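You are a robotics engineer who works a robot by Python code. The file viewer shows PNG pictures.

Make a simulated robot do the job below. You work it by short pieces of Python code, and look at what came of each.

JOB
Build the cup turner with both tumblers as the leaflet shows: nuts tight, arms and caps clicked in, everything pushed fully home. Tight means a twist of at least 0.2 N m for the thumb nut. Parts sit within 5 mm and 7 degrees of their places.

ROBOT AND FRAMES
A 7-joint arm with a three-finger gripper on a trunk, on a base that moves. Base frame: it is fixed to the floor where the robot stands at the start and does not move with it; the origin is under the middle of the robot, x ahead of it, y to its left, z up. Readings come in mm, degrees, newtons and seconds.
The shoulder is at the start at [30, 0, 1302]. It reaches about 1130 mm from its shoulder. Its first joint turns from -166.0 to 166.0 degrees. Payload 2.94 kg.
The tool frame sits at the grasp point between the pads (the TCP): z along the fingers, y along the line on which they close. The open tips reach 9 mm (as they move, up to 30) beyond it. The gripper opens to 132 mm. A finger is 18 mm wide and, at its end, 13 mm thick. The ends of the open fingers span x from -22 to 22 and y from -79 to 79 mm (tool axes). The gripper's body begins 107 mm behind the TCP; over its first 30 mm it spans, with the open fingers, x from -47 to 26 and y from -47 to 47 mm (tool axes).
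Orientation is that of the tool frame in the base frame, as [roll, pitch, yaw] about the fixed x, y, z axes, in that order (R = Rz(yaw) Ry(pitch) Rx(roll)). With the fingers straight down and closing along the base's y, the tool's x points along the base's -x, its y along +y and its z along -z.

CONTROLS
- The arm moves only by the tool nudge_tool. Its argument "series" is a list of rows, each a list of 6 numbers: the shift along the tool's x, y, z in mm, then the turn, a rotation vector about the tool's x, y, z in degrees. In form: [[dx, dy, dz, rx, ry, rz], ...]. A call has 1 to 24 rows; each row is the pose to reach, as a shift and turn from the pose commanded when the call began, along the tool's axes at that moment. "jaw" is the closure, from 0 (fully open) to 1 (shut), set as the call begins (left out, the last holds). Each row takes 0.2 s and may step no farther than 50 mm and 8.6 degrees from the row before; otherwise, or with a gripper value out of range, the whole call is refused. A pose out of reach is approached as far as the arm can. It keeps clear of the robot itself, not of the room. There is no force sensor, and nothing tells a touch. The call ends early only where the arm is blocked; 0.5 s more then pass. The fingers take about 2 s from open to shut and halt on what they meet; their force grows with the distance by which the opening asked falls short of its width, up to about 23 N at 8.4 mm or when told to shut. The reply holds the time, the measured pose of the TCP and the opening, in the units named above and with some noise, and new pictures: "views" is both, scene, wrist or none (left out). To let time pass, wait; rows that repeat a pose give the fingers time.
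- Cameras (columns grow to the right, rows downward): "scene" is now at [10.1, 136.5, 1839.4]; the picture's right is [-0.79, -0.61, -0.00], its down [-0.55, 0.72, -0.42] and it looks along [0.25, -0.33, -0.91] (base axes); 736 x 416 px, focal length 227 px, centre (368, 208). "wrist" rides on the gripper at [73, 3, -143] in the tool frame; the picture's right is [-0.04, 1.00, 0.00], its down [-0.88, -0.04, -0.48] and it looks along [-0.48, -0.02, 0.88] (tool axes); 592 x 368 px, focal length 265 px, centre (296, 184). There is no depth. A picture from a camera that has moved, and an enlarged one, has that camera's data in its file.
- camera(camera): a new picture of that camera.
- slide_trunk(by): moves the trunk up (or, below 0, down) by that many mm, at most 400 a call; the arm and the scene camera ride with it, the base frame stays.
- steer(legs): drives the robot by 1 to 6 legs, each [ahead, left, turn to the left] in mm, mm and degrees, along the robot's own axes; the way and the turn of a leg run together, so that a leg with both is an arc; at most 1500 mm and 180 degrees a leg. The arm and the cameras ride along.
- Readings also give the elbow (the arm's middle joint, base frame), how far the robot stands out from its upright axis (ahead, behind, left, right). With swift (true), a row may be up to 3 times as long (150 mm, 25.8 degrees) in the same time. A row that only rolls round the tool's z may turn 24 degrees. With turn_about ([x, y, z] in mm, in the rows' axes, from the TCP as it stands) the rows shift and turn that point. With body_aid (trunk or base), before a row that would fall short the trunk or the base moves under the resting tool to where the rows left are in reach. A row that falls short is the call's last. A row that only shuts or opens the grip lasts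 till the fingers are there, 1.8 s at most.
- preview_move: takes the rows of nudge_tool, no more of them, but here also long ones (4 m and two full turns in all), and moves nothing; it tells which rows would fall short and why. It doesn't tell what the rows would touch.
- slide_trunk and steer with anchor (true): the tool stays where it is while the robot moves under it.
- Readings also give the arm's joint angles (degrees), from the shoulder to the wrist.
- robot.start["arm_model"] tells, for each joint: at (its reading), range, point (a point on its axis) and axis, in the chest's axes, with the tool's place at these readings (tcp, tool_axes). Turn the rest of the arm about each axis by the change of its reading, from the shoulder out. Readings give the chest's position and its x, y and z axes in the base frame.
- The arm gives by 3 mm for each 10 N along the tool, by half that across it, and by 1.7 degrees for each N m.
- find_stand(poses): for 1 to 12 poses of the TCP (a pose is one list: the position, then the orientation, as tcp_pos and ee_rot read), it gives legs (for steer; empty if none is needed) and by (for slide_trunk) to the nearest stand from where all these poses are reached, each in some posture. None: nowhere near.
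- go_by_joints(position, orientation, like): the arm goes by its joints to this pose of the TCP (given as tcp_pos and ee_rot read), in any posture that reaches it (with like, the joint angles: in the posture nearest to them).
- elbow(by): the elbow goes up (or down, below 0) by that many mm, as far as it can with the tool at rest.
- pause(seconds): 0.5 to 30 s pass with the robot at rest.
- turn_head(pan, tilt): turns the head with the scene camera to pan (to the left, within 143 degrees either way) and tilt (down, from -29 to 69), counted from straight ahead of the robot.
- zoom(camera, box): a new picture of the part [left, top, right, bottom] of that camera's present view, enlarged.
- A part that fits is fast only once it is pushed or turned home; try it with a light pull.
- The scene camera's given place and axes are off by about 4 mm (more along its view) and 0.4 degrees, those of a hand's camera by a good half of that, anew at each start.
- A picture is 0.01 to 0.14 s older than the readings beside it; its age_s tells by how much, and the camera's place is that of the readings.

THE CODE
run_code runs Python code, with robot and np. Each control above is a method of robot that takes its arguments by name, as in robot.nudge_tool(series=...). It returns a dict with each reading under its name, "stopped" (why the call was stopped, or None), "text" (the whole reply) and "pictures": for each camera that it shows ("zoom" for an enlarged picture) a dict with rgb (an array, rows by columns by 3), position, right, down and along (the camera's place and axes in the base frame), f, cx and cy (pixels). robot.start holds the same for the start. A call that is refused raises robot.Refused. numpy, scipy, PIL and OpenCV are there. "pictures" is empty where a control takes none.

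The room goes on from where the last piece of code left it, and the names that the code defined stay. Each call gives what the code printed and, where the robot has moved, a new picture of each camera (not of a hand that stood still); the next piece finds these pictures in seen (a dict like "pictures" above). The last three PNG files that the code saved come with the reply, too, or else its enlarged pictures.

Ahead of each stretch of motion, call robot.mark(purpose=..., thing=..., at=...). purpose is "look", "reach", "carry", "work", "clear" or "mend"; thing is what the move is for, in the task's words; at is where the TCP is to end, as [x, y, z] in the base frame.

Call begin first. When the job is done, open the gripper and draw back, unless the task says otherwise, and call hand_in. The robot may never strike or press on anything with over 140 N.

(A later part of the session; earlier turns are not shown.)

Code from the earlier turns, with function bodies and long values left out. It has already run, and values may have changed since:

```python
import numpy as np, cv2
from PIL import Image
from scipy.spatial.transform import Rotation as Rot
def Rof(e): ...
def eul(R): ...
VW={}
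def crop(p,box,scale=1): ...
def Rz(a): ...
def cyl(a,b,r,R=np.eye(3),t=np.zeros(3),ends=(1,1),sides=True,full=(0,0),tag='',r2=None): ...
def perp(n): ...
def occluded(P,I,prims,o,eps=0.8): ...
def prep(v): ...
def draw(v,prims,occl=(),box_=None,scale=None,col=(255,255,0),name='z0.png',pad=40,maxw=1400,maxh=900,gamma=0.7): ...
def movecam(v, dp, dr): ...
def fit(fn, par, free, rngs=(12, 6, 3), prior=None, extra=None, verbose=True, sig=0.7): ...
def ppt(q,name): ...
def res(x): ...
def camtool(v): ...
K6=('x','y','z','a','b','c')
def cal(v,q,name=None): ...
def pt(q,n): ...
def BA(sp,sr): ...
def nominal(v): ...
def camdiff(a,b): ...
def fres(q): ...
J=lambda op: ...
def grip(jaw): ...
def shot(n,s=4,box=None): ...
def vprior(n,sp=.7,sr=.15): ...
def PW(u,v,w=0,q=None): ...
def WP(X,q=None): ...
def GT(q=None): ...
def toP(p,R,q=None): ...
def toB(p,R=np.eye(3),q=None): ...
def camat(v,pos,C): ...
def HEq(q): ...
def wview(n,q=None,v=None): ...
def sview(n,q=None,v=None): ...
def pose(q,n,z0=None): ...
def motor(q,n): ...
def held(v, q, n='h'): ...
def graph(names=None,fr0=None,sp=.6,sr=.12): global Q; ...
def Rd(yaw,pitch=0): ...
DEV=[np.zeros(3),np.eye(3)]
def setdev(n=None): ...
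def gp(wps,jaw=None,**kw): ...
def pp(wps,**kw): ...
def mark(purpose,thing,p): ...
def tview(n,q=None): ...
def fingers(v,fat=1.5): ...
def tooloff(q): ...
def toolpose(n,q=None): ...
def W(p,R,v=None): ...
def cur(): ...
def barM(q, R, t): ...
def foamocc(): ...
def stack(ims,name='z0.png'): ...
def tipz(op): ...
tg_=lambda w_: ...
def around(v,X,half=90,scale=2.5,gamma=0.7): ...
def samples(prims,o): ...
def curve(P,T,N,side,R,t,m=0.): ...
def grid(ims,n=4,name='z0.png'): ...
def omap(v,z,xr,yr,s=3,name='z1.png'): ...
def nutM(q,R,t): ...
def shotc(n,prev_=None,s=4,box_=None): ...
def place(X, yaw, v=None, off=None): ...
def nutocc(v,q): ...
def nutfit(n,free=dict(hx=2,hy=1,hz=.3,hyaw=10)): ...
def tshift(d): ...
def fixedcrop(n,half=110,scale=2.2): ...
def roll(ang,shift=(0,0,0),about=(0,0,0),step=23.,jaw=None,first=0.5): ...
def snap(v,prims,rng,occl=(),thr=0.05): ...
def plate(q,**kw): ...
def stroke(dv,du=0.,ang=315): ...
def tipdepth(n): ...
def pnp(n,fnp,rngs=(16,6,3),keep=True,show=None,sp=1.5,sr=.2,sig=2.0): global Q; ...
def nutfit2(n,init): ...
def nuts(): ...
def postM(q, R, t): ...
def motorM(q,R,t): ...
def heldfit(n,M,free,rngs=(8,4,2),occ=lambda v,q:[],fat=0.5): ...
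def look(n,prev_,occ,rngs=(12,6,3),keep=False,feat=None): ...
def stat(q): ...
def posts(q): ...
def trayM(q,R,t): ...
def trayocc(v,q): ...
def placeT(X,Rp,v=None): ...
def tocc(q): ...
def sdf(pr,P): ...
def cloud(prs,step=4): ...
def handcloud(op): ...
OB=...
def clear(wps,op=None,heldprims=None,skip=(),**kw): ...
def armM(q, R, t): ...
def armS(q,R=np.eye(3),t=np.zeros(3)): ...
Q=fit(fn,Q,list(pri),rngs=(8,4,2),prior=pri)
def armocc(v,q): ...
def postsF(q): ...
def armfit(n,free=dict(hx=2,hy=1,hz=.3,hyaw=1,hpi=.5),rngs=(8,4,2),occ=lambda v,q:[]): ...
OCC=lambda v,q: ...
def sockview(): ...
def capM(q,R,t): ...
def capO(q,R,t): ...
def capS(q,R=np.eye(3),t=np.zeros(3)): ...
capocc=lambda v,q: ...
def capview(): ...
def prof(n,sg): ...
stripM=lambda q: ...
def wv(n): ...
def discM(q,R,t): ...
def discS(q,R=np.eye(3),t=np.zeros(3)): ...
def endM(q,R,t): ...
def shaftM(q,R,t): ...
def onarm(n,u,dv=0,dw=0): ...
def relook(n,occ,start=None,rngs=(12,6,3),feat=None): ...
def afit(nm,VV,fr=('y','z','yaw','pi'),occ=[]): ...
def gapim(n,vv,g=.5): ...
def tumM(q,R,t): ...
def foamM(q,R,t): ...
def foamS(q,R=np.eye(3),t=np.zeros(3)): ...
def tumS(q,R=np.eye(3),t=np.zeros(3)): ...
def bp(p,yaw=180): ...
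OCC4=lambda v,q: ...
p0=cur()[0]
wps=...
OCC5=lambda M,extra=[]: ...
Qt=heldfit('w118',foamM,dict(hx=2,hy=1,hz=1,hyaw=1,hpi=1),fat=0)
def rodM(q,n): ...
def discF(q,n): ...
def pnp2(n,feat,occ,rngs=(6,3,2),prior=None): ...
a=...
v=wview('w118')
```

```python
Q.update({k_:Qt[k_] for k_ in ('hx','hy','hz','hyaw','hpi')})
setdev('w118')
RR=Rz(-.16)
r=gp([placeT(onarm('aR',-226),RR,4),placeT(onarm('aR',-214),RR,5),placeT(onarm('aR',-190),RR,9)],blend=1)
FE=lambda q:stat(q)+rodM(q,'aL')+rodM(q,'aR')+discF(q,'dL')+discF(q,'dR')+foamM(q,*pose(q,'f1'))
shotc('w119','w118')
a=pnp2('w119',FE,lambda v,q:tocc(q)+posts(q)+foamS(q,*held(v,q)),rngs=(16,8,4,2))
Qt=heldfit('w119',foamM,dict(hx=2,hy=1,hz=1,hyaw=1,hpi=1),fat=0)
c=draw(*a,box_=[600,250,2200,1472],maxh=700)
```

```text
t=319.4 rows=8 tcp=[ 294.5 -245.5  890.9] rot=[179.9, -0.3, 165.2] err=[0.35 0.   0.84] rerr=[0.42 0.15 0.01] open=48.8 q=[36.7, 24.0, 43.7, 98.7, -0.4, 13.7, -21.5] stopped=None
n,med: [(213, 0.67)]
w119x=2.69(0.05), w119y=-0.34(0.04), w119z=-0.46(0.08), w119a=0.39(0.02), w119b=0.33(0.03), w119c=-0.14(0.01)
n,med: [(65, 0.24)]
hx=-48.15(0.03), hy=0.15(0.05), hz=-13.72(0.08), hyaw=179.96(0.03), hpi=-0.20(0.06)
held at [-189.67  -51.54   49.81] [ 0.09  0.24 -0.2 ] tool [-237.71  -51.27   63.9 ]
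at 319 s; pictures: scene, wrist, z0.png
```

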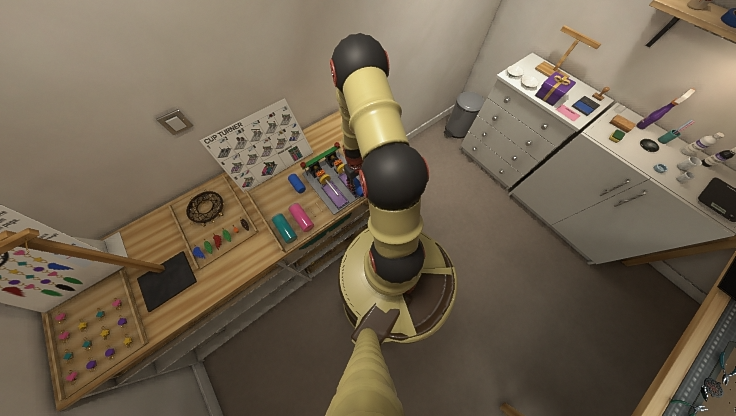

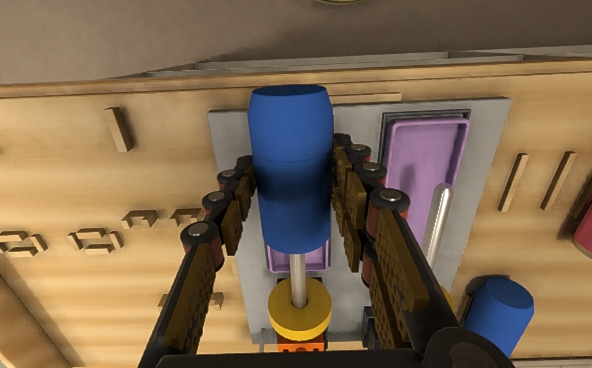

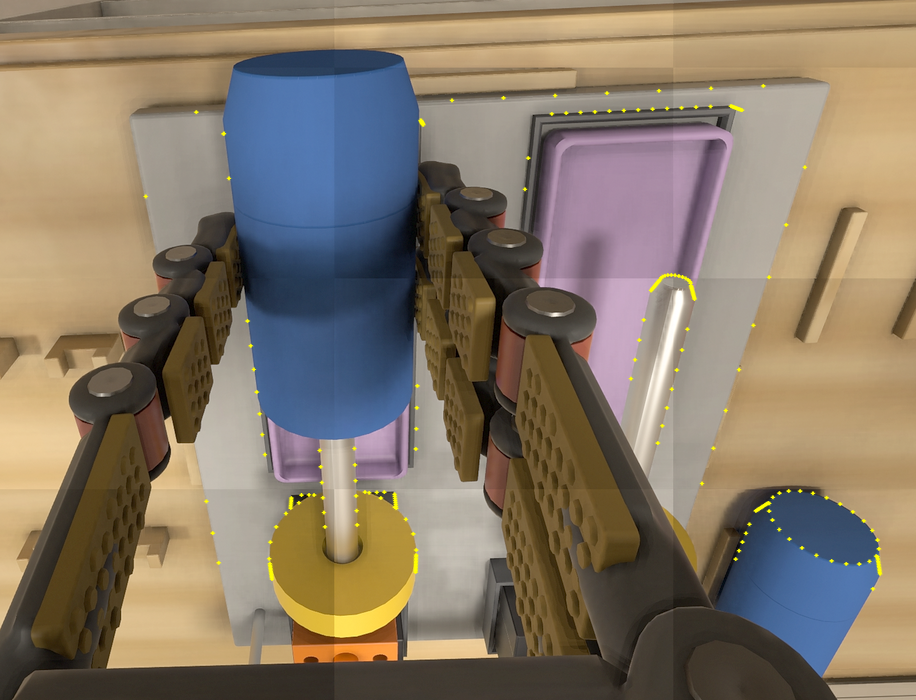

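```python
mark('work','first foam insert (push home)',placeT(onarm('aR',-156.7),RR)[0])
r=gp([placeT(onarm('aR',-166),RR,10),placeT(onarm('aR',-154),RR,3.5)],blend=1)
shotc('w120','w118');Q['w120x']-=1.5
a=pnp2('w120',FE,lambda v,q:tocc(q)+posts(q)+foamS(q,*held(v,q)),rngs=(24,12,6,3))
Qt=heldfit('w120',foamM,dict(hx=3,hy=1,hz=1,hyaw=1,hpi=1),fat=0,rngs=(16,8,4,2))
c=draw(*a,box_=[600,150,2200,1472],maxh=700)
```

```text
t=321.1 rows=7 tcp=[ 325.8 -254.2  891.5] rot=[-179.6, -0.3, 165.2] err=[-3.14  0.59  1.4 ] rerr=[-0.06  0.28  0.01] open=48.8 q=[35.1, 26.6, 41.9, 94.8, -1.1, 16.8, -19.2] stopped=None
n,med: [(302, 0.46)]
w120x=-0.55(0.03), w120y=-0.18(0.03), w120z=0.13(0.05), w120a=0.18(0.02), w120b=0.33(0.03), w120c=-0.19(0.01)
n,med: [(70, 0.24)]
hx=-48.11(0.03), hy=0.16(0.04), hz=-13.53(0.08), hyaw=179.97(0.03), hpi=-0.31(0.06)
held at [-156.94  -51.58   50.59] [-0.12  0.13 -0.25] tool [-204.94  -51.21   64.49]
at 321 s; pictures: scene, wrist, z0.png
```

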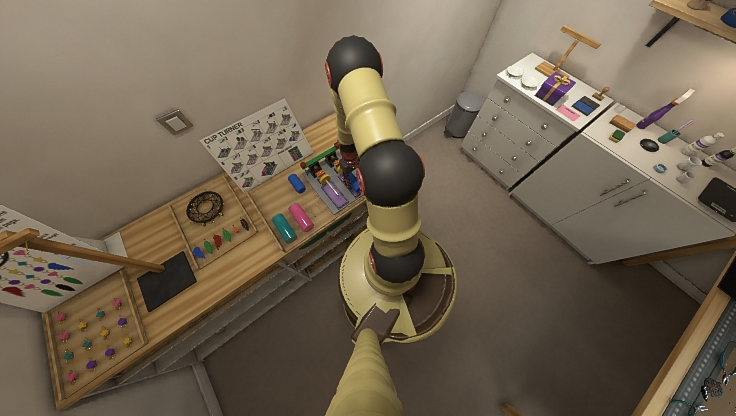

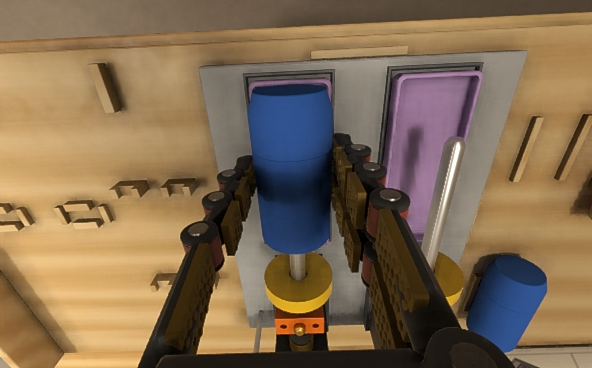

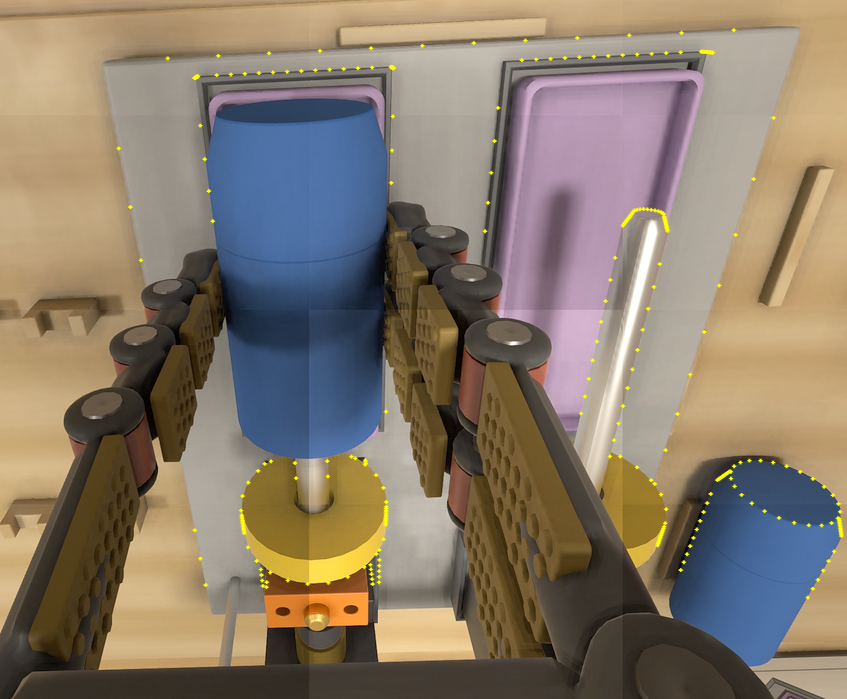

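```python
mark('work','first foam insert (light pull check)',placeT(onarm('aR',-158),RR)[0])
r=gp([placeT(onarm('aR',-158.5),RR,2)])
shotc('w121','w120');Q['w121x']+=4.
a=pnp2('w121',FE,lambda v,q:tocc(q)+posts(q)+foamS(q,*held(v,q)),rngs=(12,6,3))
Qt=heldfit('w121',foamM,dict(hx=3,hy=1,hz=1,hyaw=1,hpi=1),fat=0,rngs=(8,4,2))
ims=[(255*(crop(VW[n],[1000,900,1400,1350],1.6)['rgb']/255.)**.6).astype(np.uint8) for n in ('w120','w121')];grid(ims,2)
```

```text
t=322.3 rows=4 tcp=[ 324.3 -252.1  891.6] rot=[-179.7, 0.1, 165.0] err=[-0.29  1.53  1.5 ] rerr=[-0.07 -0.13 -0.19] open=48.8 q=[35.3, 26.1, 42.2, 95.3, -0.9, 16.0, -19.5] stopped=None
n,med: [(299, 0.45)]
w121x=2.56(0.03), w121y=-0.17(0.03), w121z=0.07(0.05), w121a=0.12(0.02), w121b=0.03(0.02), w121c=-0.19(0.01)
n,med: [(70, 0.22)]
hx=-48.11(0.03), hy=0.14(0.04), hz=-13.49(0.09), hyaw=179.97(0.03), hpi=-0.32(0.06)
held at [-158.26  -51.55   50.82] [-0.18 -0.19 -0.25] tool [-206.34  -51.19   64.42]
at 322 s; pictures: scene, wrist, z0.png
```

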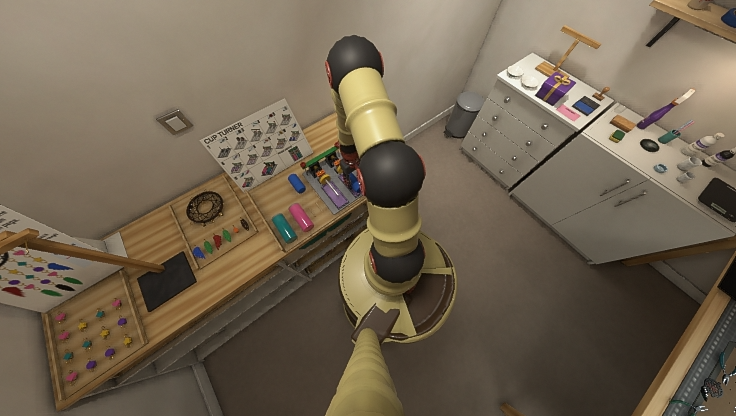

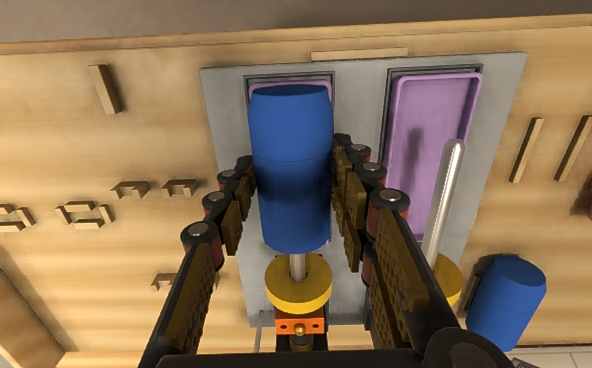

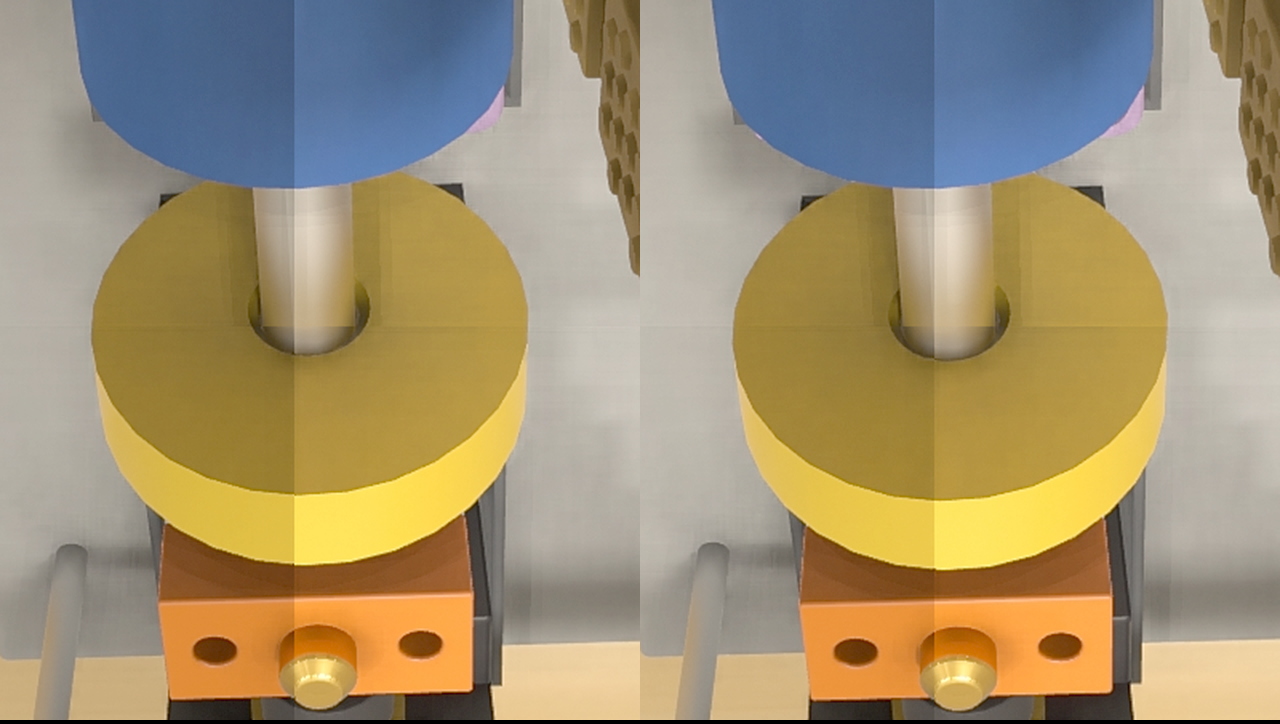

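```python
ims=[]
for n,bx in [('w86',[1150,1080,1450,1400]),('w88',[1170,1110,1470,1430]),('w114',[800,1130,1100,1430])]:
    ims.append((255*(crop(VW[n],bx,3)['rgb']/255.)**.7).astype(np.uint8))
grid(ims[:1]+ims[2:],2)
```

```text
at 322 s; pictures: z0.png
```

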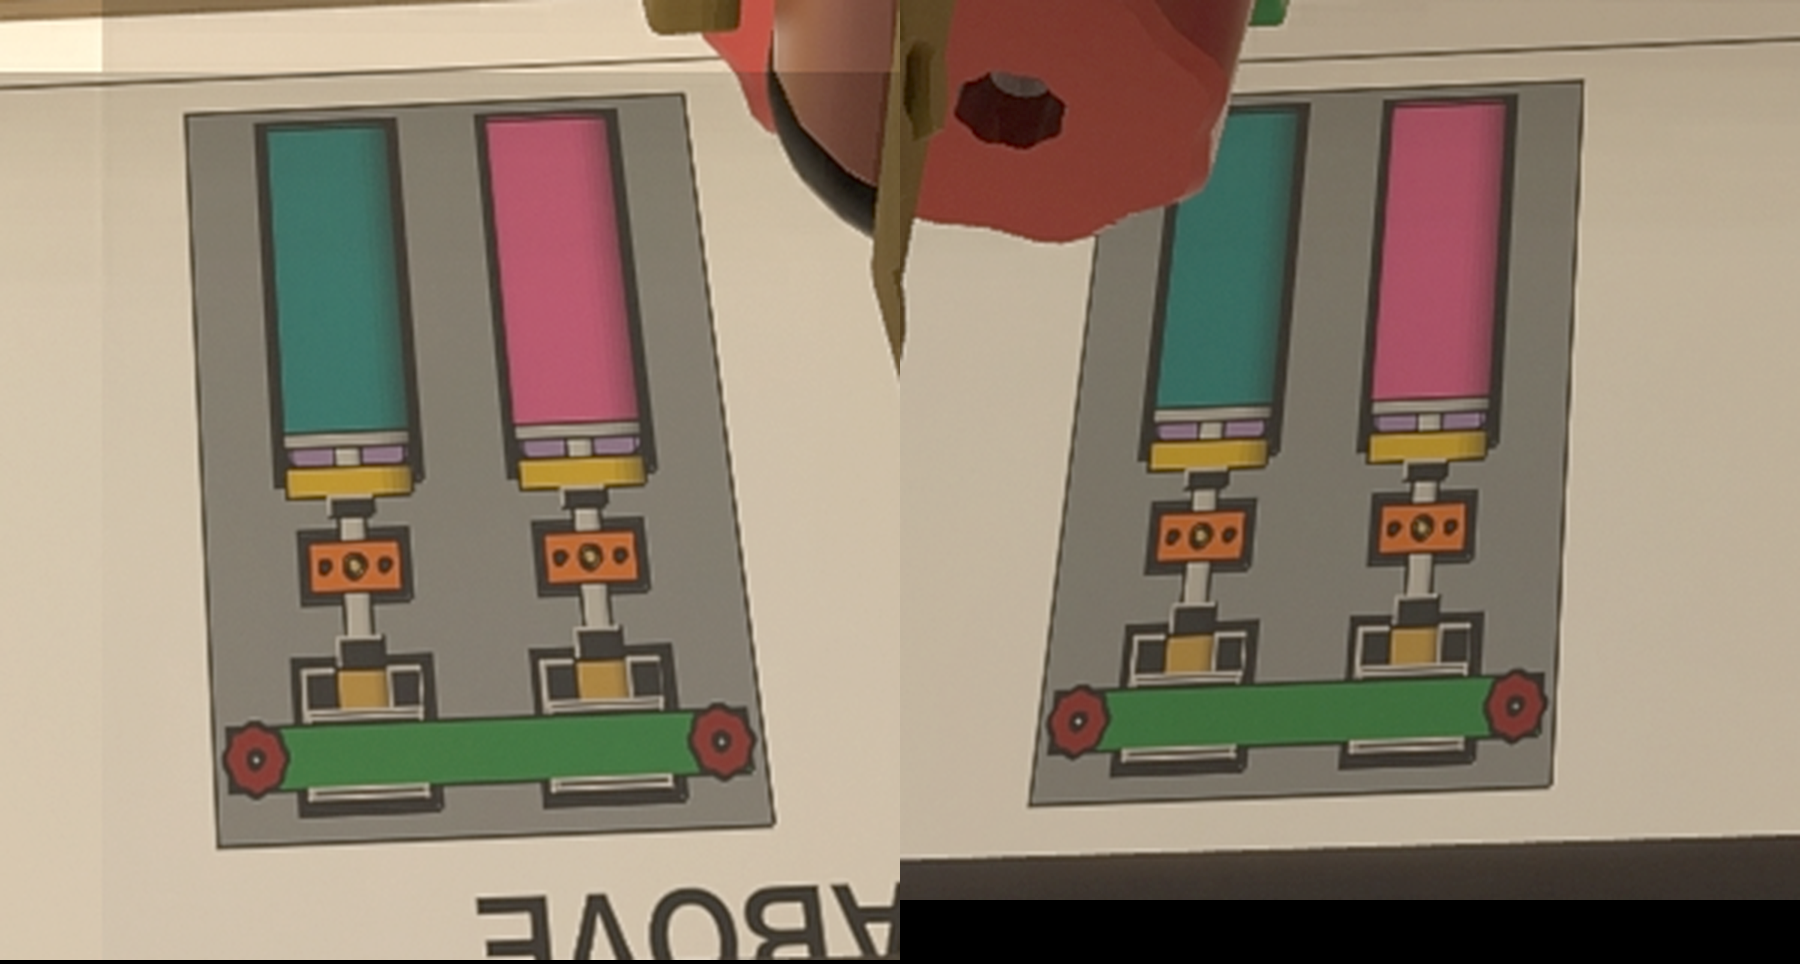

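```python
im=ims[0]
src=np.float32([[185,114],[684,93],[775,824],[218,848]]);s=4
dst=np.float32([[0,0],[236,0],[236,300],[0,300]])*s
H=cv2.getPerspectiveTransform(src,dst);o=cv2.warpPerspective(im,H,(236*s,300*s),flags=cv2.INTER_CUBIC).copy()
for u in range(-260,31,10):
    y=(u+268)*s;cv2.line(o,(440,y),(470,y),(255,255,0),1);cv2.putText(o,str(u),(475,y+4),0,.45,(255,255,0),1)
Image.fromarray(o).save('z0.png')
col=o[:,(118+52+14)*s-3:(118+52+14)*s+3].mean(1)
print([(round(y/s-268,1),col[y].astype(int).tolist()) for y in list(range(20,50,2))+list(range(550,690,4))])
```

```text
[(-263.0, [95, 84, 72]), (-262.5, [80, 67, 55]), (-262.0, [72, 54, 44]), (-261.5, [74, 51, 44]), (-261.0, [86, 59, 54]), (-260.5, [100, 69, 67]), (-260.0, [108, 72, 72]), (-259.5, [107, 63, 64]), (-259.0, [107, 51, 56]), (-258.5, [118, 55, 63]), (-258.0, [140, 74, 83]), (-257.5, [160, 91, 103]), (-257.0, [171, 99, 110]), (-256.5, [172, 95, 108]), (-256.0, [169, 88, 102]), (-130.5, [176, 90, 108]), (-129.5, [171, 94, 109]), (-128.5, [153, 90, 98]), (-127.5, [107, 58, 57]), (-126.5, [123, 99, 89]), (-125.5, [156, 143, 129]), (-124.5, [156, 145, 130]), (-123.5, [153, 143, 129]), (-122.5, [146, 135, 125]), (-121.5, [99, 84, 78]), (-120.5, [95, 74, 78]), (-119.5, [135, 113, 123]), (-118.5, [139, 116, 129]), (-117.5, [141, 117, 130]), (-116.5, [139, 113, 127]), (-115.5, [148, 125, 137]), (-114.5, [128, 107, 112]), (-113.5, [82, 54, 36]), (-112.5, [109, 81, 31]), (-111.5, [172, 142, 78]), (-110.5, [191, 157, 78]), (-109.5, [183, 145, 54]), (-108.5, [183, 146, 53]), (-107.5, [182, 145, 51]), (-106.5, [181, 144, 50]), (-105.5, [182, 144, 50]), (-104.5, [180, 143, 48]), (-103.5, [186, 152, 66]), (-102.5, [179, 150, 82]), (-101.5, [118, 94, 33]), (-100.5, [79, 63, 23]), (-99.5, [114, 105, 89]), (-98.5, [140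, 133, 121]), (-97.5, [130, 123, 111]), (-96.5, [130, 124, 111])]
at 322 s; pictures: z0.png
```

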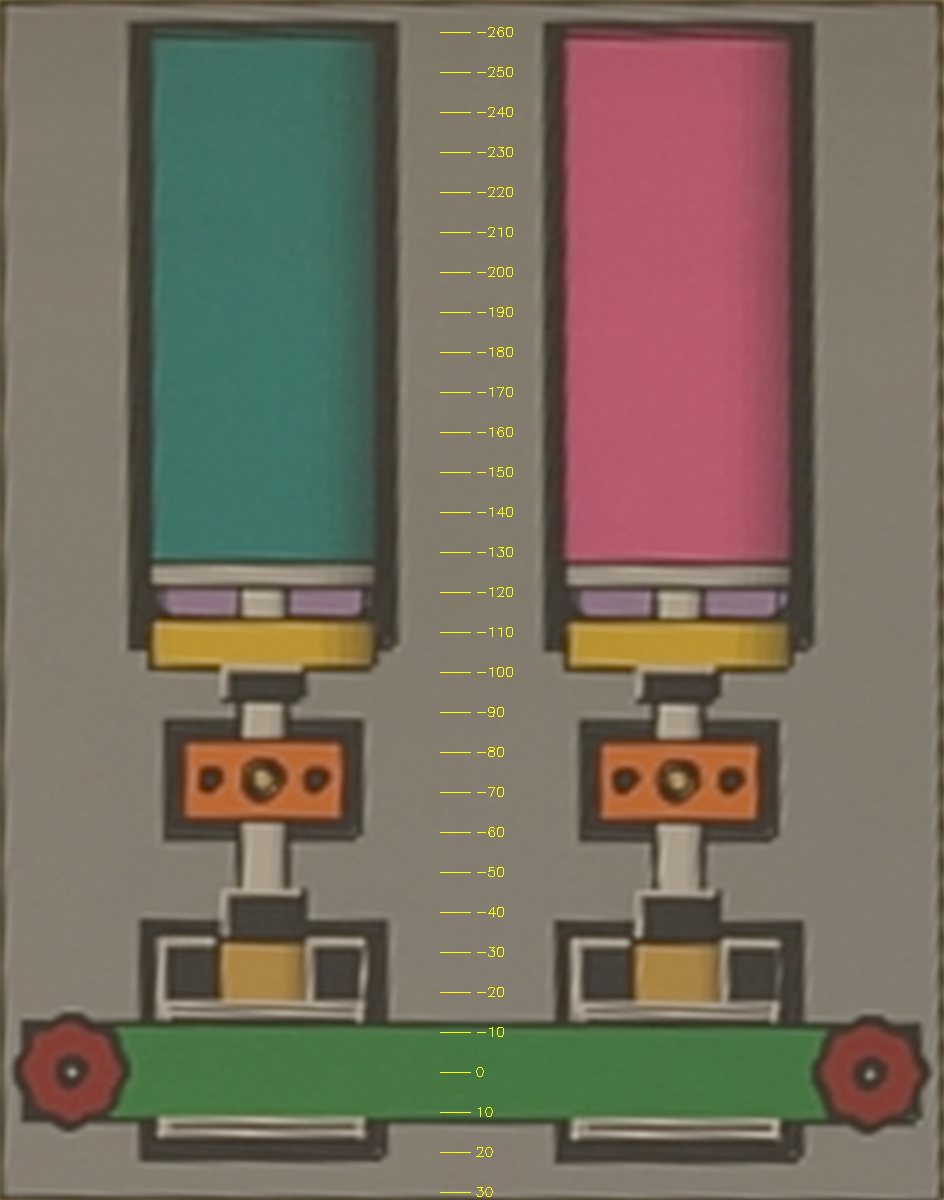

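```python
mark('work','first foam insert (push home)',placeT(onarm('aR',-156.7),RR)[0])
r=gp([placeT(onarm('aR',-153.2,dw=-.5),RR,2.5)])
Q.update(fRx=-156.8,fRy=-52.05,fRz=49.3,fRyaw=-.16);OB['foamR']=foamS(Q,*pose(Q,'fR'))
t0=placeT(onarm('aR',-155.8,dw=-.5),RR,3)
g=np.array([Q['f1x']-50,Q['f1y'],25.])
wps=[(t0[0]+[0,0,52],Rd(180),25),(np.array([-120,120,135.]),Rd(180),48),(np.array([g[0]-12,g[1],115]),Rd(180),40),(g+[0,0,50],Rd(180),25)]
mark('clear','first foam insert',t0[0]+[0,0,52])
r=gp([t0],jaw=J(58))
shotc('w122','w121')
a=pnp2('w122',FE,lambda v,q:tocc(q)+posts(q)+OB['foamR'],rngs=(12,6,3))
def fn(q):
    v=wview('w122',q);return [(v,foamM(q,*pose(q,'fR')),fingers(v,0))]
Q['fRpi']=0.
Qt=fit(fn,Q,['fRx','fRy','fRz','fRyaw','fRpi'],rngs=(12,6,3))
b=clear(wps+[(g,Rd(180))],op=58,blend=20)
c=draw(*fn(Qt)[0],pad=150,maxh=500)
```

```text
t=323.1 rows=4 tcp=[ 325.8 -253.2  890.7] rot=[-179.7, -0.3, 165.1] err=[-3.91  1.79  1.09] rerr=[ 0.03  0.26 -0.09] open=48.8 q=[35.1, 26.6, 42.0, 94.8, -1.1, 16.6, -19.2] stopped=None
t=324.0 rows=1 tcp=[ 326.8 -253.9  889.5] rot=[-179.9, -0.4, 165.0] err=[-0.4   0.42 -0.1 ] rerr=[ 0.25  0.3  -0.19] open=58.0 q=[35.2, 26.6, 41.9, 94.7, -1.0, 16.8, -19.3] stopped=None
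n,med: [(292, 0.46)]
w122x=2.63(0.03), w122y=-0.50(0.03), w122z=0.08(0.05), w122a=0.22(0.02), w122b=0.40(0.02), w122c=-0.21(0.01)
n,med: [(81, 0.27)]
fRx=-156.99(0.03), fRy=-51.82(0.04), fRz=49.70(0.08), fRyaw=-0.22(0.03), fRpi=0.11(0.06)
rows 13 near: {('hand', 'foamR'): (3.5, 0.3), ('hand', 'nuts'): (7.4, 12.4), ('hand', 'motors'): (8.9, 13.0), ('hand', 'foam1'): (3.8, 12.6), ('hand', 'rails'): (5.1, 13.0), ('hand', 'slab'): (11.4, 13.0)}
at 324 s; pictures: scene, wrist, z0.png
```

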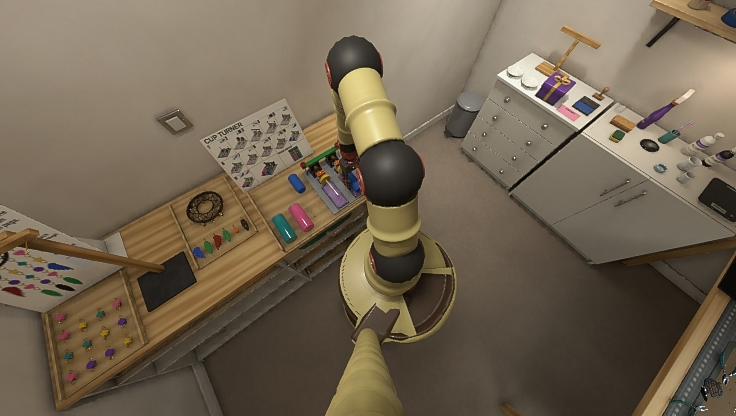

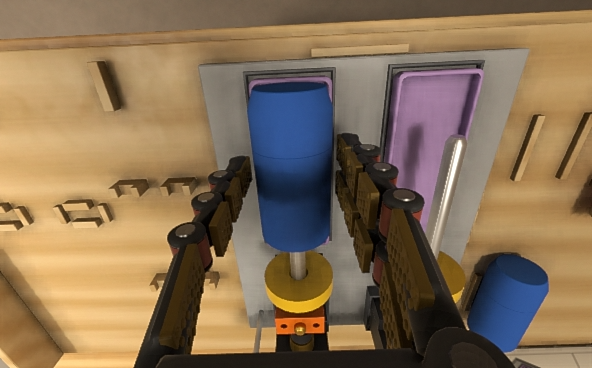

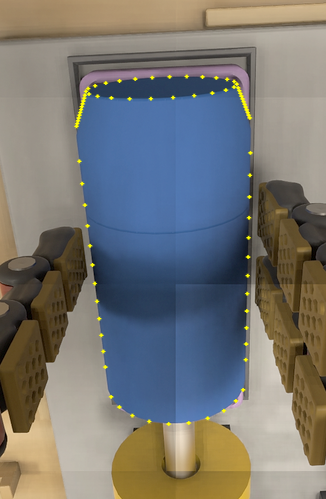

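```python
Q.update({k_:Qt[k_] for k_ in ['fRx','fRy','fRz','fRyaw','fRpi']})
mark('reach','second foam insert',g)
r=gp(wps,blend=20)
shotc('w123','w122')
FE2=lambda q:stat(q)+rodM(q,'aL')+discF(q,'dL')+discF(q,'dR')+tumM(q,*pose(q,'u1'))
a=pnp2('w123',FE2,lambda v,q:tocc(q)+posts(q)+OB['foamR']+OB['capL']+OB['capR'],rngs=(16,8,4))
def fn(q):
    v=wview('w123',q);return [(v,foamM(q,*pose(q,'f1')),fingers(v,0))]
Qt=fit(fn,Q,['f1x','f1y','f1yaw'],rngs=(12,6,3))
v=wview('w123');print(v['tp']);c=draw(v,a[1]+foamM(Qt,*pose(Qt,'f1')),a[2],box_=[0,0,2368,1472],maxh=700)
```

```text
t=327.4 rows=12 tcp=[563.7 -87.2 902.3] rot=[-179.6, -0.1, 165.1] err=[-0.41 -0.67  0.45] rerr=[-0.07  0.26 -0.22] open=58.0 q=[10.1, 41.4, 31.4, 73.6, -0.5, 33.4, 5.2] stopped=None
n,med: [(249, 0.32)]
w123x=2.51(0.04), w123y=-1.85(0.04), w123z=-0.94(0.08), w123a=-0.07(0.02), w123b=0.14(0.02), w123c=-0.32(0.01)
n,med: [(84, 0.29)]
f1x=32.43(0.03), f1y=170.87(0.05), f1yaw=-0.15(0.04)
[-17.41 169.83  74.82]
at 327 s; pictures: scene, wrist, z0.png
```

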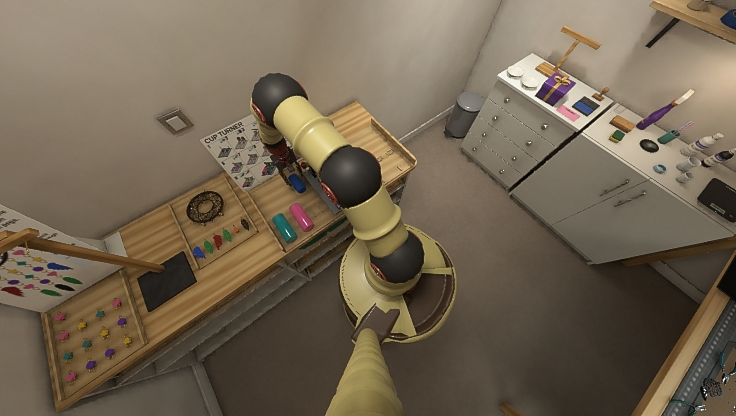

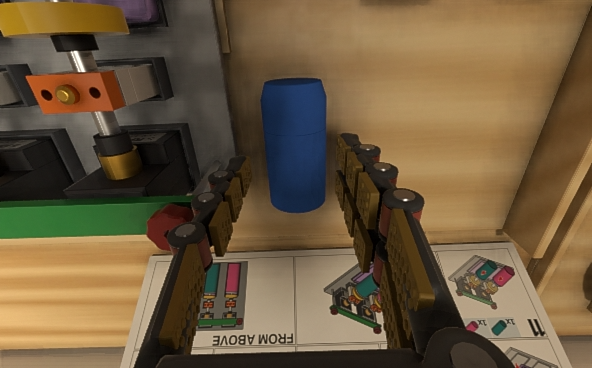

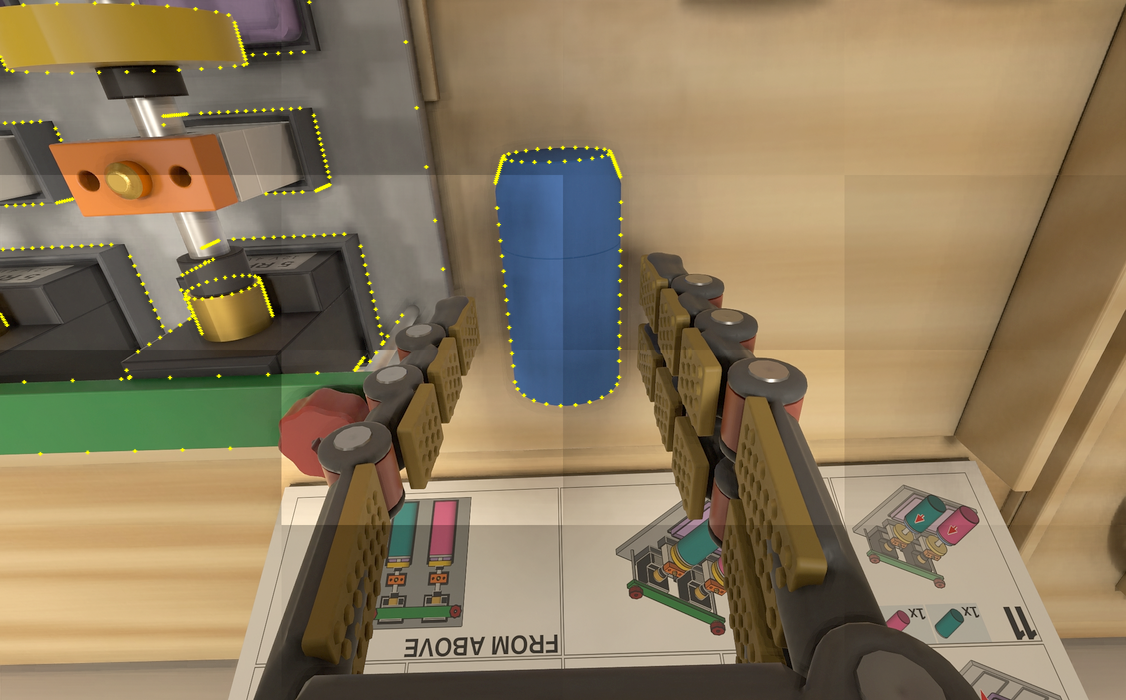

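```python
setdev('w123');DEV[0][1]=-1.5
g=np.array([Qt['f1x']-49,Qt['f1y'],25.])
r=gp([(g,Rd(179.9),14)])
shotc('w124','w123')
def fn(q):
    v=wview('w124',q);return [(v,foamM(q,*pose(q,'f1')),fingers(v,0))]
Qt=fit(fn,Q,['f1x','f1y','f1yaw','f1z'],rngs=(12,6,3));v=wview('w124');print(v['tp'])
if abs(Qt['f1y']-v['tp'][1])<1.5:
    r=grip(1.0)
    shotc('w125','w123')
    Q.update(hx=-49,hy=0,hz=-13.8,hyaw=180,hro=0,hpi=0)
    Qt=heldfit('w125',foamM,dict(hx=2,hy=1,hz=1,hyaw=1,hpi=1),fat=0)
    Q.update({k_:Qt[k_] for k_ in ('hx','hy','hz','hyaw','hpi')})
    OB.pop('foam1',None)
    p0=cur()[0];RL=Rz(.3)
    wps=[(p0+[0,0,40],Rd(180),20),placeT([-225,160,58],Rz(0),48),placeT([-245,62,52],RL,40),placeT(onarm('aL',-231),RL,12)]
    b=clear(wps,heldprims=foamS(Q),blend=25,skip=('floor','rails'))
    v=wview('w125');c=draw(v,foamM(Qt,*held(v,Qt)),fingers(v,0),pad=100,maxh=500)
```

```text
t=329.0 rows=5 tcp=[564.8 -85.  853.2] rot=[-180.0, 0.1, 165.2] err=[-0.37  1.06  1.18] rerr=[-0.07  0.13 -0.23] open=58.0 q=[10.1, 46.4, 32.1, 70.6, 0.2, 30.4, 4.6] stopped=None
n,med: [(82, 0.35)]
f1x=32.53(0.03), f1y=170.63(0.04), f1yaw=0.01(0.03), f1z=9.88(0.07)
[-16.57 170.52  25.  ]
t=330.7 rows=1 tcp=[565.2 -85.4 853.1] rot=[179.8, 0.0, 165.4] err=[0.03 0.66 1.08] rerr=[ 0.15  0.18 -0.03] open=48.4 q=[10.2, 46.5, 32.1, 70.5, 0.5, 30.5, 3.9] stopped=None
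n,med: [(66, 0.27)]
hx=-49.17(0.03), hy=0.27(0.04), hz=-15.43(0.08), hyaw=179.82(0.04), hpi=-0.04(0.07)
held at [ 32.6  170.16   9.57] [-0.   -0.04 -0.28] tool [-16.57 170.52  25.  ]
rows 13 near: {('hand', 'nuts'): (11.9, 1.0), ('part', 'trayL'): (10.5, 13.0)}
at 331 s; pictures: scene, wrist, z0.png
```

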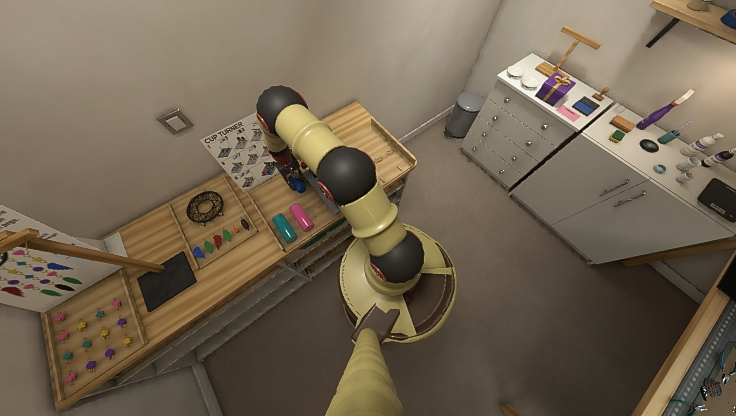

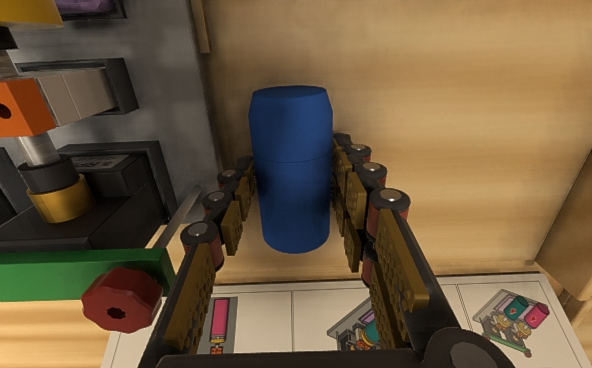

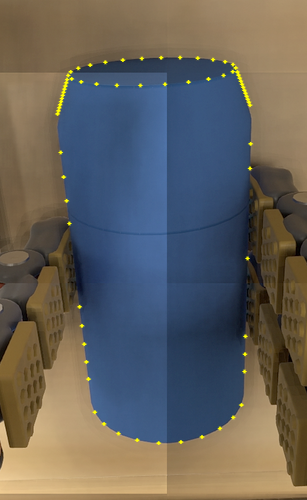

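```python
mark('carry','second foam insert',placeT(onarm('aL',-157),RL)[0])
r=gp(wps,blend=25)
shotc('w126','w118')
FE3=lambda q:stat(q)+rodM(q,'aL')+discF(q,'dL')+discF(q,'dR')+foamM(q,*pose(q,'fR'))+tumM(q,*pose(q,'u1'))+tumM(q,*pose(q,'u2'))
oc=lambda v,q:tocc(q)+posts(q)+foamS(q,*held(v,q))
a=pnp2('w126',FE3,oc,rngs=(16,8,4,2))
Qt=heldfit('w126',foamM,dict(hx=2,hy=1,hz=1,hyaw=1,hpi=1),fat=0)
print(onarm('aL',-231))
c=draw(*a,box_=[200,250,2368,1472],maxh=700)
```

```text
t=334.4 rows=13 tcp=[ 281.4 -134.7  894.4] rot=[-179.9, 0.1, 166.0] err=[1.9  0.61 2.61] rerr=[-0.17  0.12 -0.02] open=48.4 q=[24.8, 17.4, 48.8, 106.7, -0.2, 7.0, -10.6] stopped=None
n,med: [(205, 0.42)]
w126x=3.42(0.04), w126y=0.94(0.05), w126z=0.40(0.04), w126a=-0.22(0.02), w126b=0.24(0.02), w126c=-0.16(0.01)
n,med: [(62, 0.2)]
hx=-49.19(0.03), hy=0.31(0.05), hz=-15.44(0.08), hyaw=179.77(0.04), hpi=-0.01(0.06)
held at [-230.1    53.     50.92] [-0.15  0.12  0.41] tool [-279.25   52.81   66.48]
[-231.     50.51   49.68]
at 334 s; pictures: scene, wrist, z0.png
```

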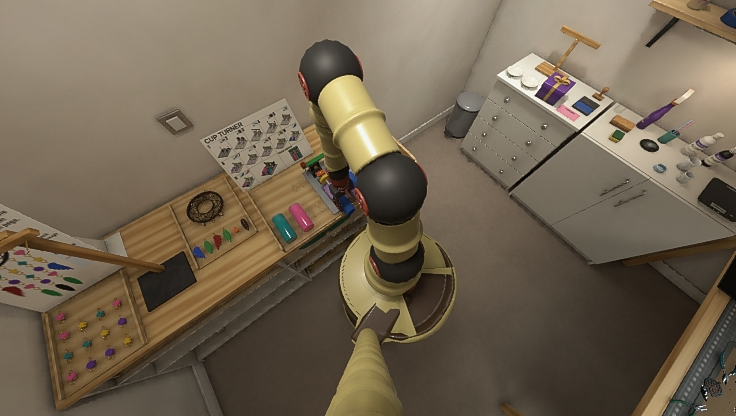

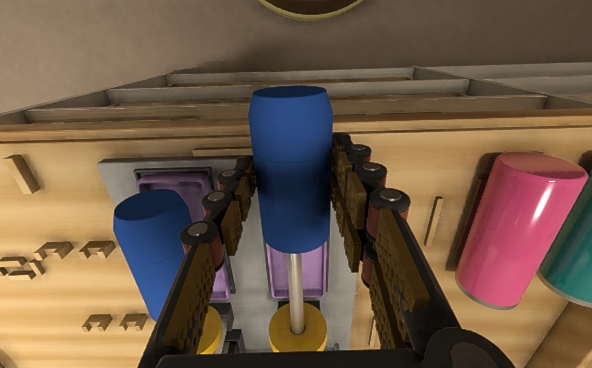

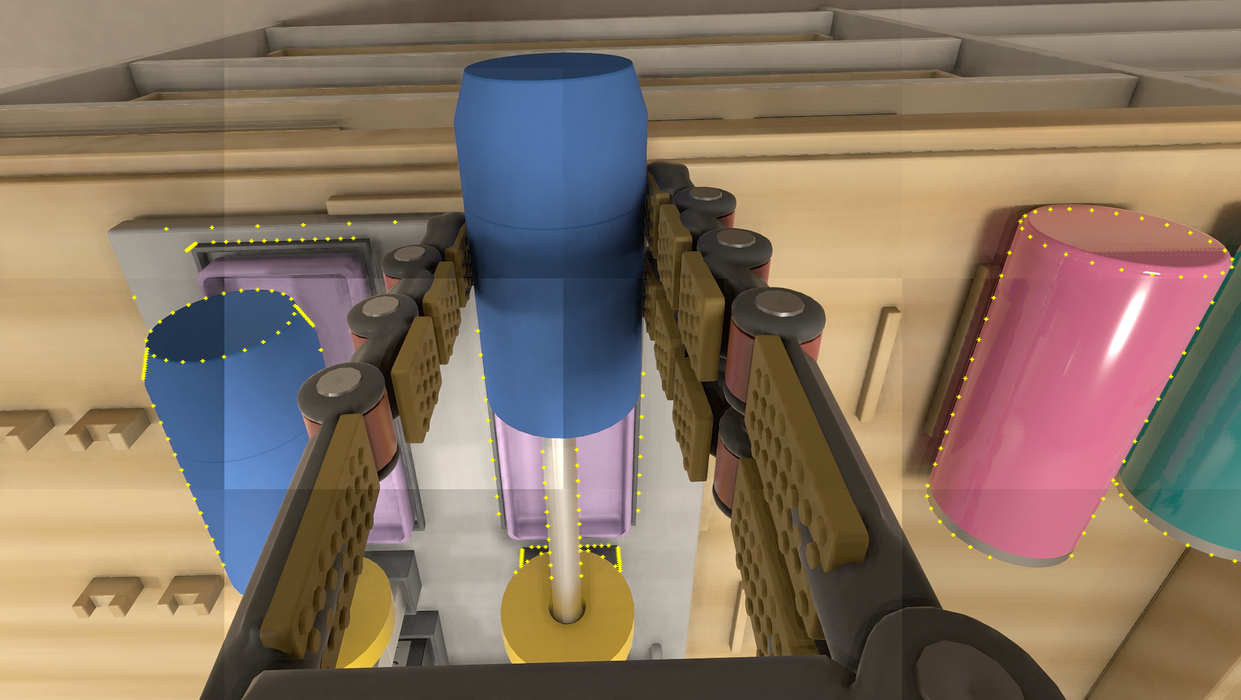

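```python
Q.update({k_:Qt[k_] for k_ in ('hx','hy','hz','hyaw','hpi')})
setdev('w126');DEV[0]=np.array([2.9,.3,.1]);DEV[1]=Rot.from_rotvec(np.radians([0,.25,-.17])).as_matrix()
r=gp([placeT(onarm('aL',-227),RL,3),placeT(onarm('aL',-214),RL,5),placeT(onarm('aL',-166,dv=.3),RL,12)],blend=1)
mark('work','second foam insert (push home)',placeT(onarm('aL',-157),RL)[0])
r=gp([placeT(onarm('aL',-153.7,dv=.3),RL,3.5)])
shotc('w127','w120')
FE4=lambda q:stat(q)+rodM(q,'aL')+discF(q,'dL')+discF(q,'dR')+foamM(q,*pose(q,'fR'))
a=pnp2('w127',FE4,oc,rngs=(24,12,6,3))
Qt=heldfit('w127',foamM,dict(hx=3,hy=1,hz=1,hyaw=1,hpi=1),fat=0,rngs=(16,8,4,2))
c=draw(*a,box_=[200,150,2000,1472],maxh=700)
```

```text
t=336.6 rows=9 tcp=[ 342.3 -152.   891.9] rot=[180.0, 0.2, 166.0] err=[0.63 0.86 1.14] rerr=[-0.    0.11  0.08] open=48.4 q=[23.7, 22.3, 45.4, 99.1, 0.9, 12.7, -10.6] stopped=None
t=337.7 rows=5 tcp=[ 349.5 -155.2  891.8] rot=[179.8, 0.1, 166.1] err=[-4.08  0.73  1.04] rerr=[0.22 0.16 0.18] open=48.4 q=[23.5, 23.3, 44.7, 97.7, 0.8, 14.0, -10.2] stopped=None
n,med: [(252, 0.31)]
w127x=-0.84(0.03), w127y=-0.30(0.04), w127z=0.50(0.06), w127a=0.27(0.04), w127b=0.24(0.02), w127c=-0.07(0.01)
n,med: [(67, 0.2)]
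hx=-49.14(0.03), hy=0.28(0.05), hz=-15.33(0.08), hyaw=179.80(0.03), hpi=-0.08(0.06)
held at [-157.49   50.88   50.13] [ 0.27 -0.08  0.43] tool [-206.63   50.54   65.46]
at 338 s; pictures: scene, wrist, z0.png
```

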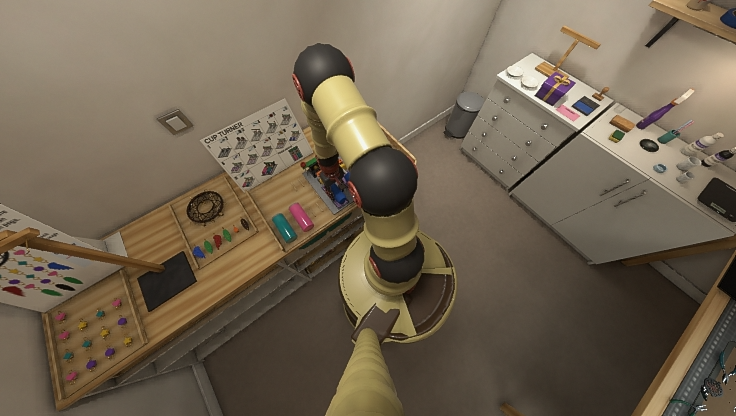

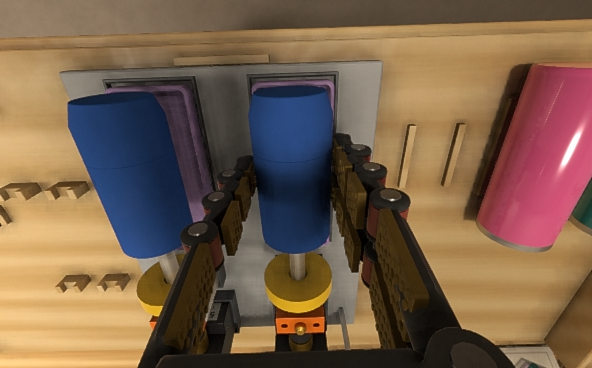

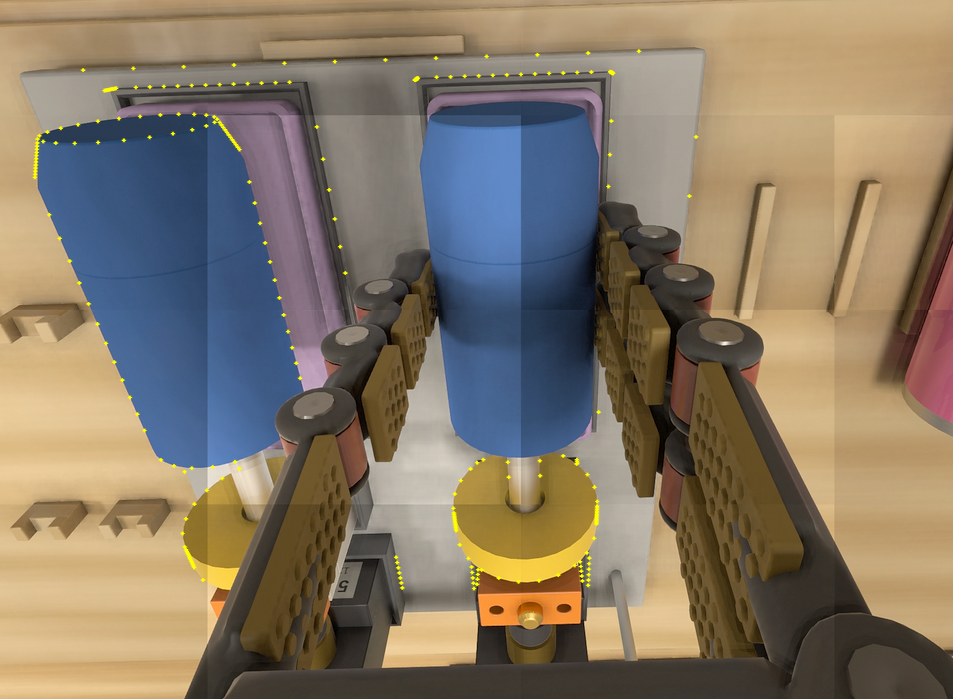

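```python
Q.update(fLx=-157.4,fLy=50.95,fLz=49.5,fLyaw=.33,fLpi=0.);OB['foamL']=foamS(Q,*pose(Q,'fL'))
t0=placeT(onarm('aL',-156.2,dv=.2),RL,3)
g=np.array([Q['u1x']-72,Q['u1y'],29.])
wps=[(t0[0]+[0,0,50],Rd(180),25),(np.array([-198,215,112.]),Rd(180),45),(g+[0,0,52],Rd(179.8),25)]
b=clear([t0]+wps+[(g,Rd(179.8))],op=66,blend=20)
mark('clear','second foam insert',t0[0]+[0,0,50])
r=gp([t0],jaw=J(66))
shotc('w128','w122')
a=pnp2('w128',FE4,lambda v,q:tocc(q)+posts(q)+OB['foamL'],rngs=(12,6,3))
def fn(q):
    v=wview('w128',q);return [(v,foamM(q,*pose(q,'fL')),fingers(v,0))]
Qt=fit(fn,Q,['fLx','fLy','fLz','fLyaw','fLpi'],rngs=(12,6,3));Q.update({k_:Qt[k_] for k_ in ['fLx','fLy','fLz','fLyaw','fLpi']})
mark('reach','pink tumbler',g)
r=gp(wps,blend=20)
shotc('w129','w128')
FE5=lambda q:stat(q)+foamM(q,*pose(q,'fL'))+discF(q,'dL')+tumM(q,*pose(q,'u1'))+tumM(q,*pose(q,'u2'))
a=pnp2('w129',FE5,lambda v,q:tocc(q)+posts(q),rngs=(16,8,4,2))
v=wview('w129');print(v['tp'],eul(v['tR']));c=draw(*a,box_=[0,0,2368,1472],maxh=700)
```

```text
rows 11 near: {('hand', 'foamL'): (7.7, 0.5), ('hand', 'pink'): (3.4, 10.6), ('hand', 'rails'): (9.1, 11.0)}
t=338.7 rows=1 tcp=[ 350.  -155.3  891.8] rot=[-179.9, 0.2, 165.9] err=[-1.14  0.1   1.04] rerr=[-0.1   0.13 -0.02] open=66.0 q=[23.4, 23.1, 44.9, 98.0, -0.2, 13.5, -9.1] stopped=None
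n,med: [(273, 0.28)]
w128x=2.18(0.03), w128y=-0.18(0.04), w128z=0.50(0.06), w128a=-0.01(0.04), w128b=0.00(0.02), w128c=-0.06(0.01)
n,med: [(79, 0.24)]
fLx=-157.48(0.03), fLy=50.96(0.04), fLz=50.25(0.08), fLyaw=0.40(0.03), fLpi=0.02(0.06)
t=341.7 rows=9 tcp=[412.2  33.  909.2] rot=[-179.9, 0.3, 165.1] err=[-0.83  0.11  2.38] rerr=[-0.12  0.05 -0.09] open=66.0 q=[-0.7, 23.1, 43.0, 96.0, -0.2, 17.3, 15.8] stopped=None
n,med: [(319, 0.59)]
w129x=4.21(0.04), w129y=-0.84(0.04), w129z=0.62(0.05), w129a=0.04(0.02), w129b=0.06(0.02), w129c=-0.22(0.01)
[-192.26  247.75   81.52] [179.96   0.19 179.75]
at 342 s; pictures: scene, wrist, z0.png
```

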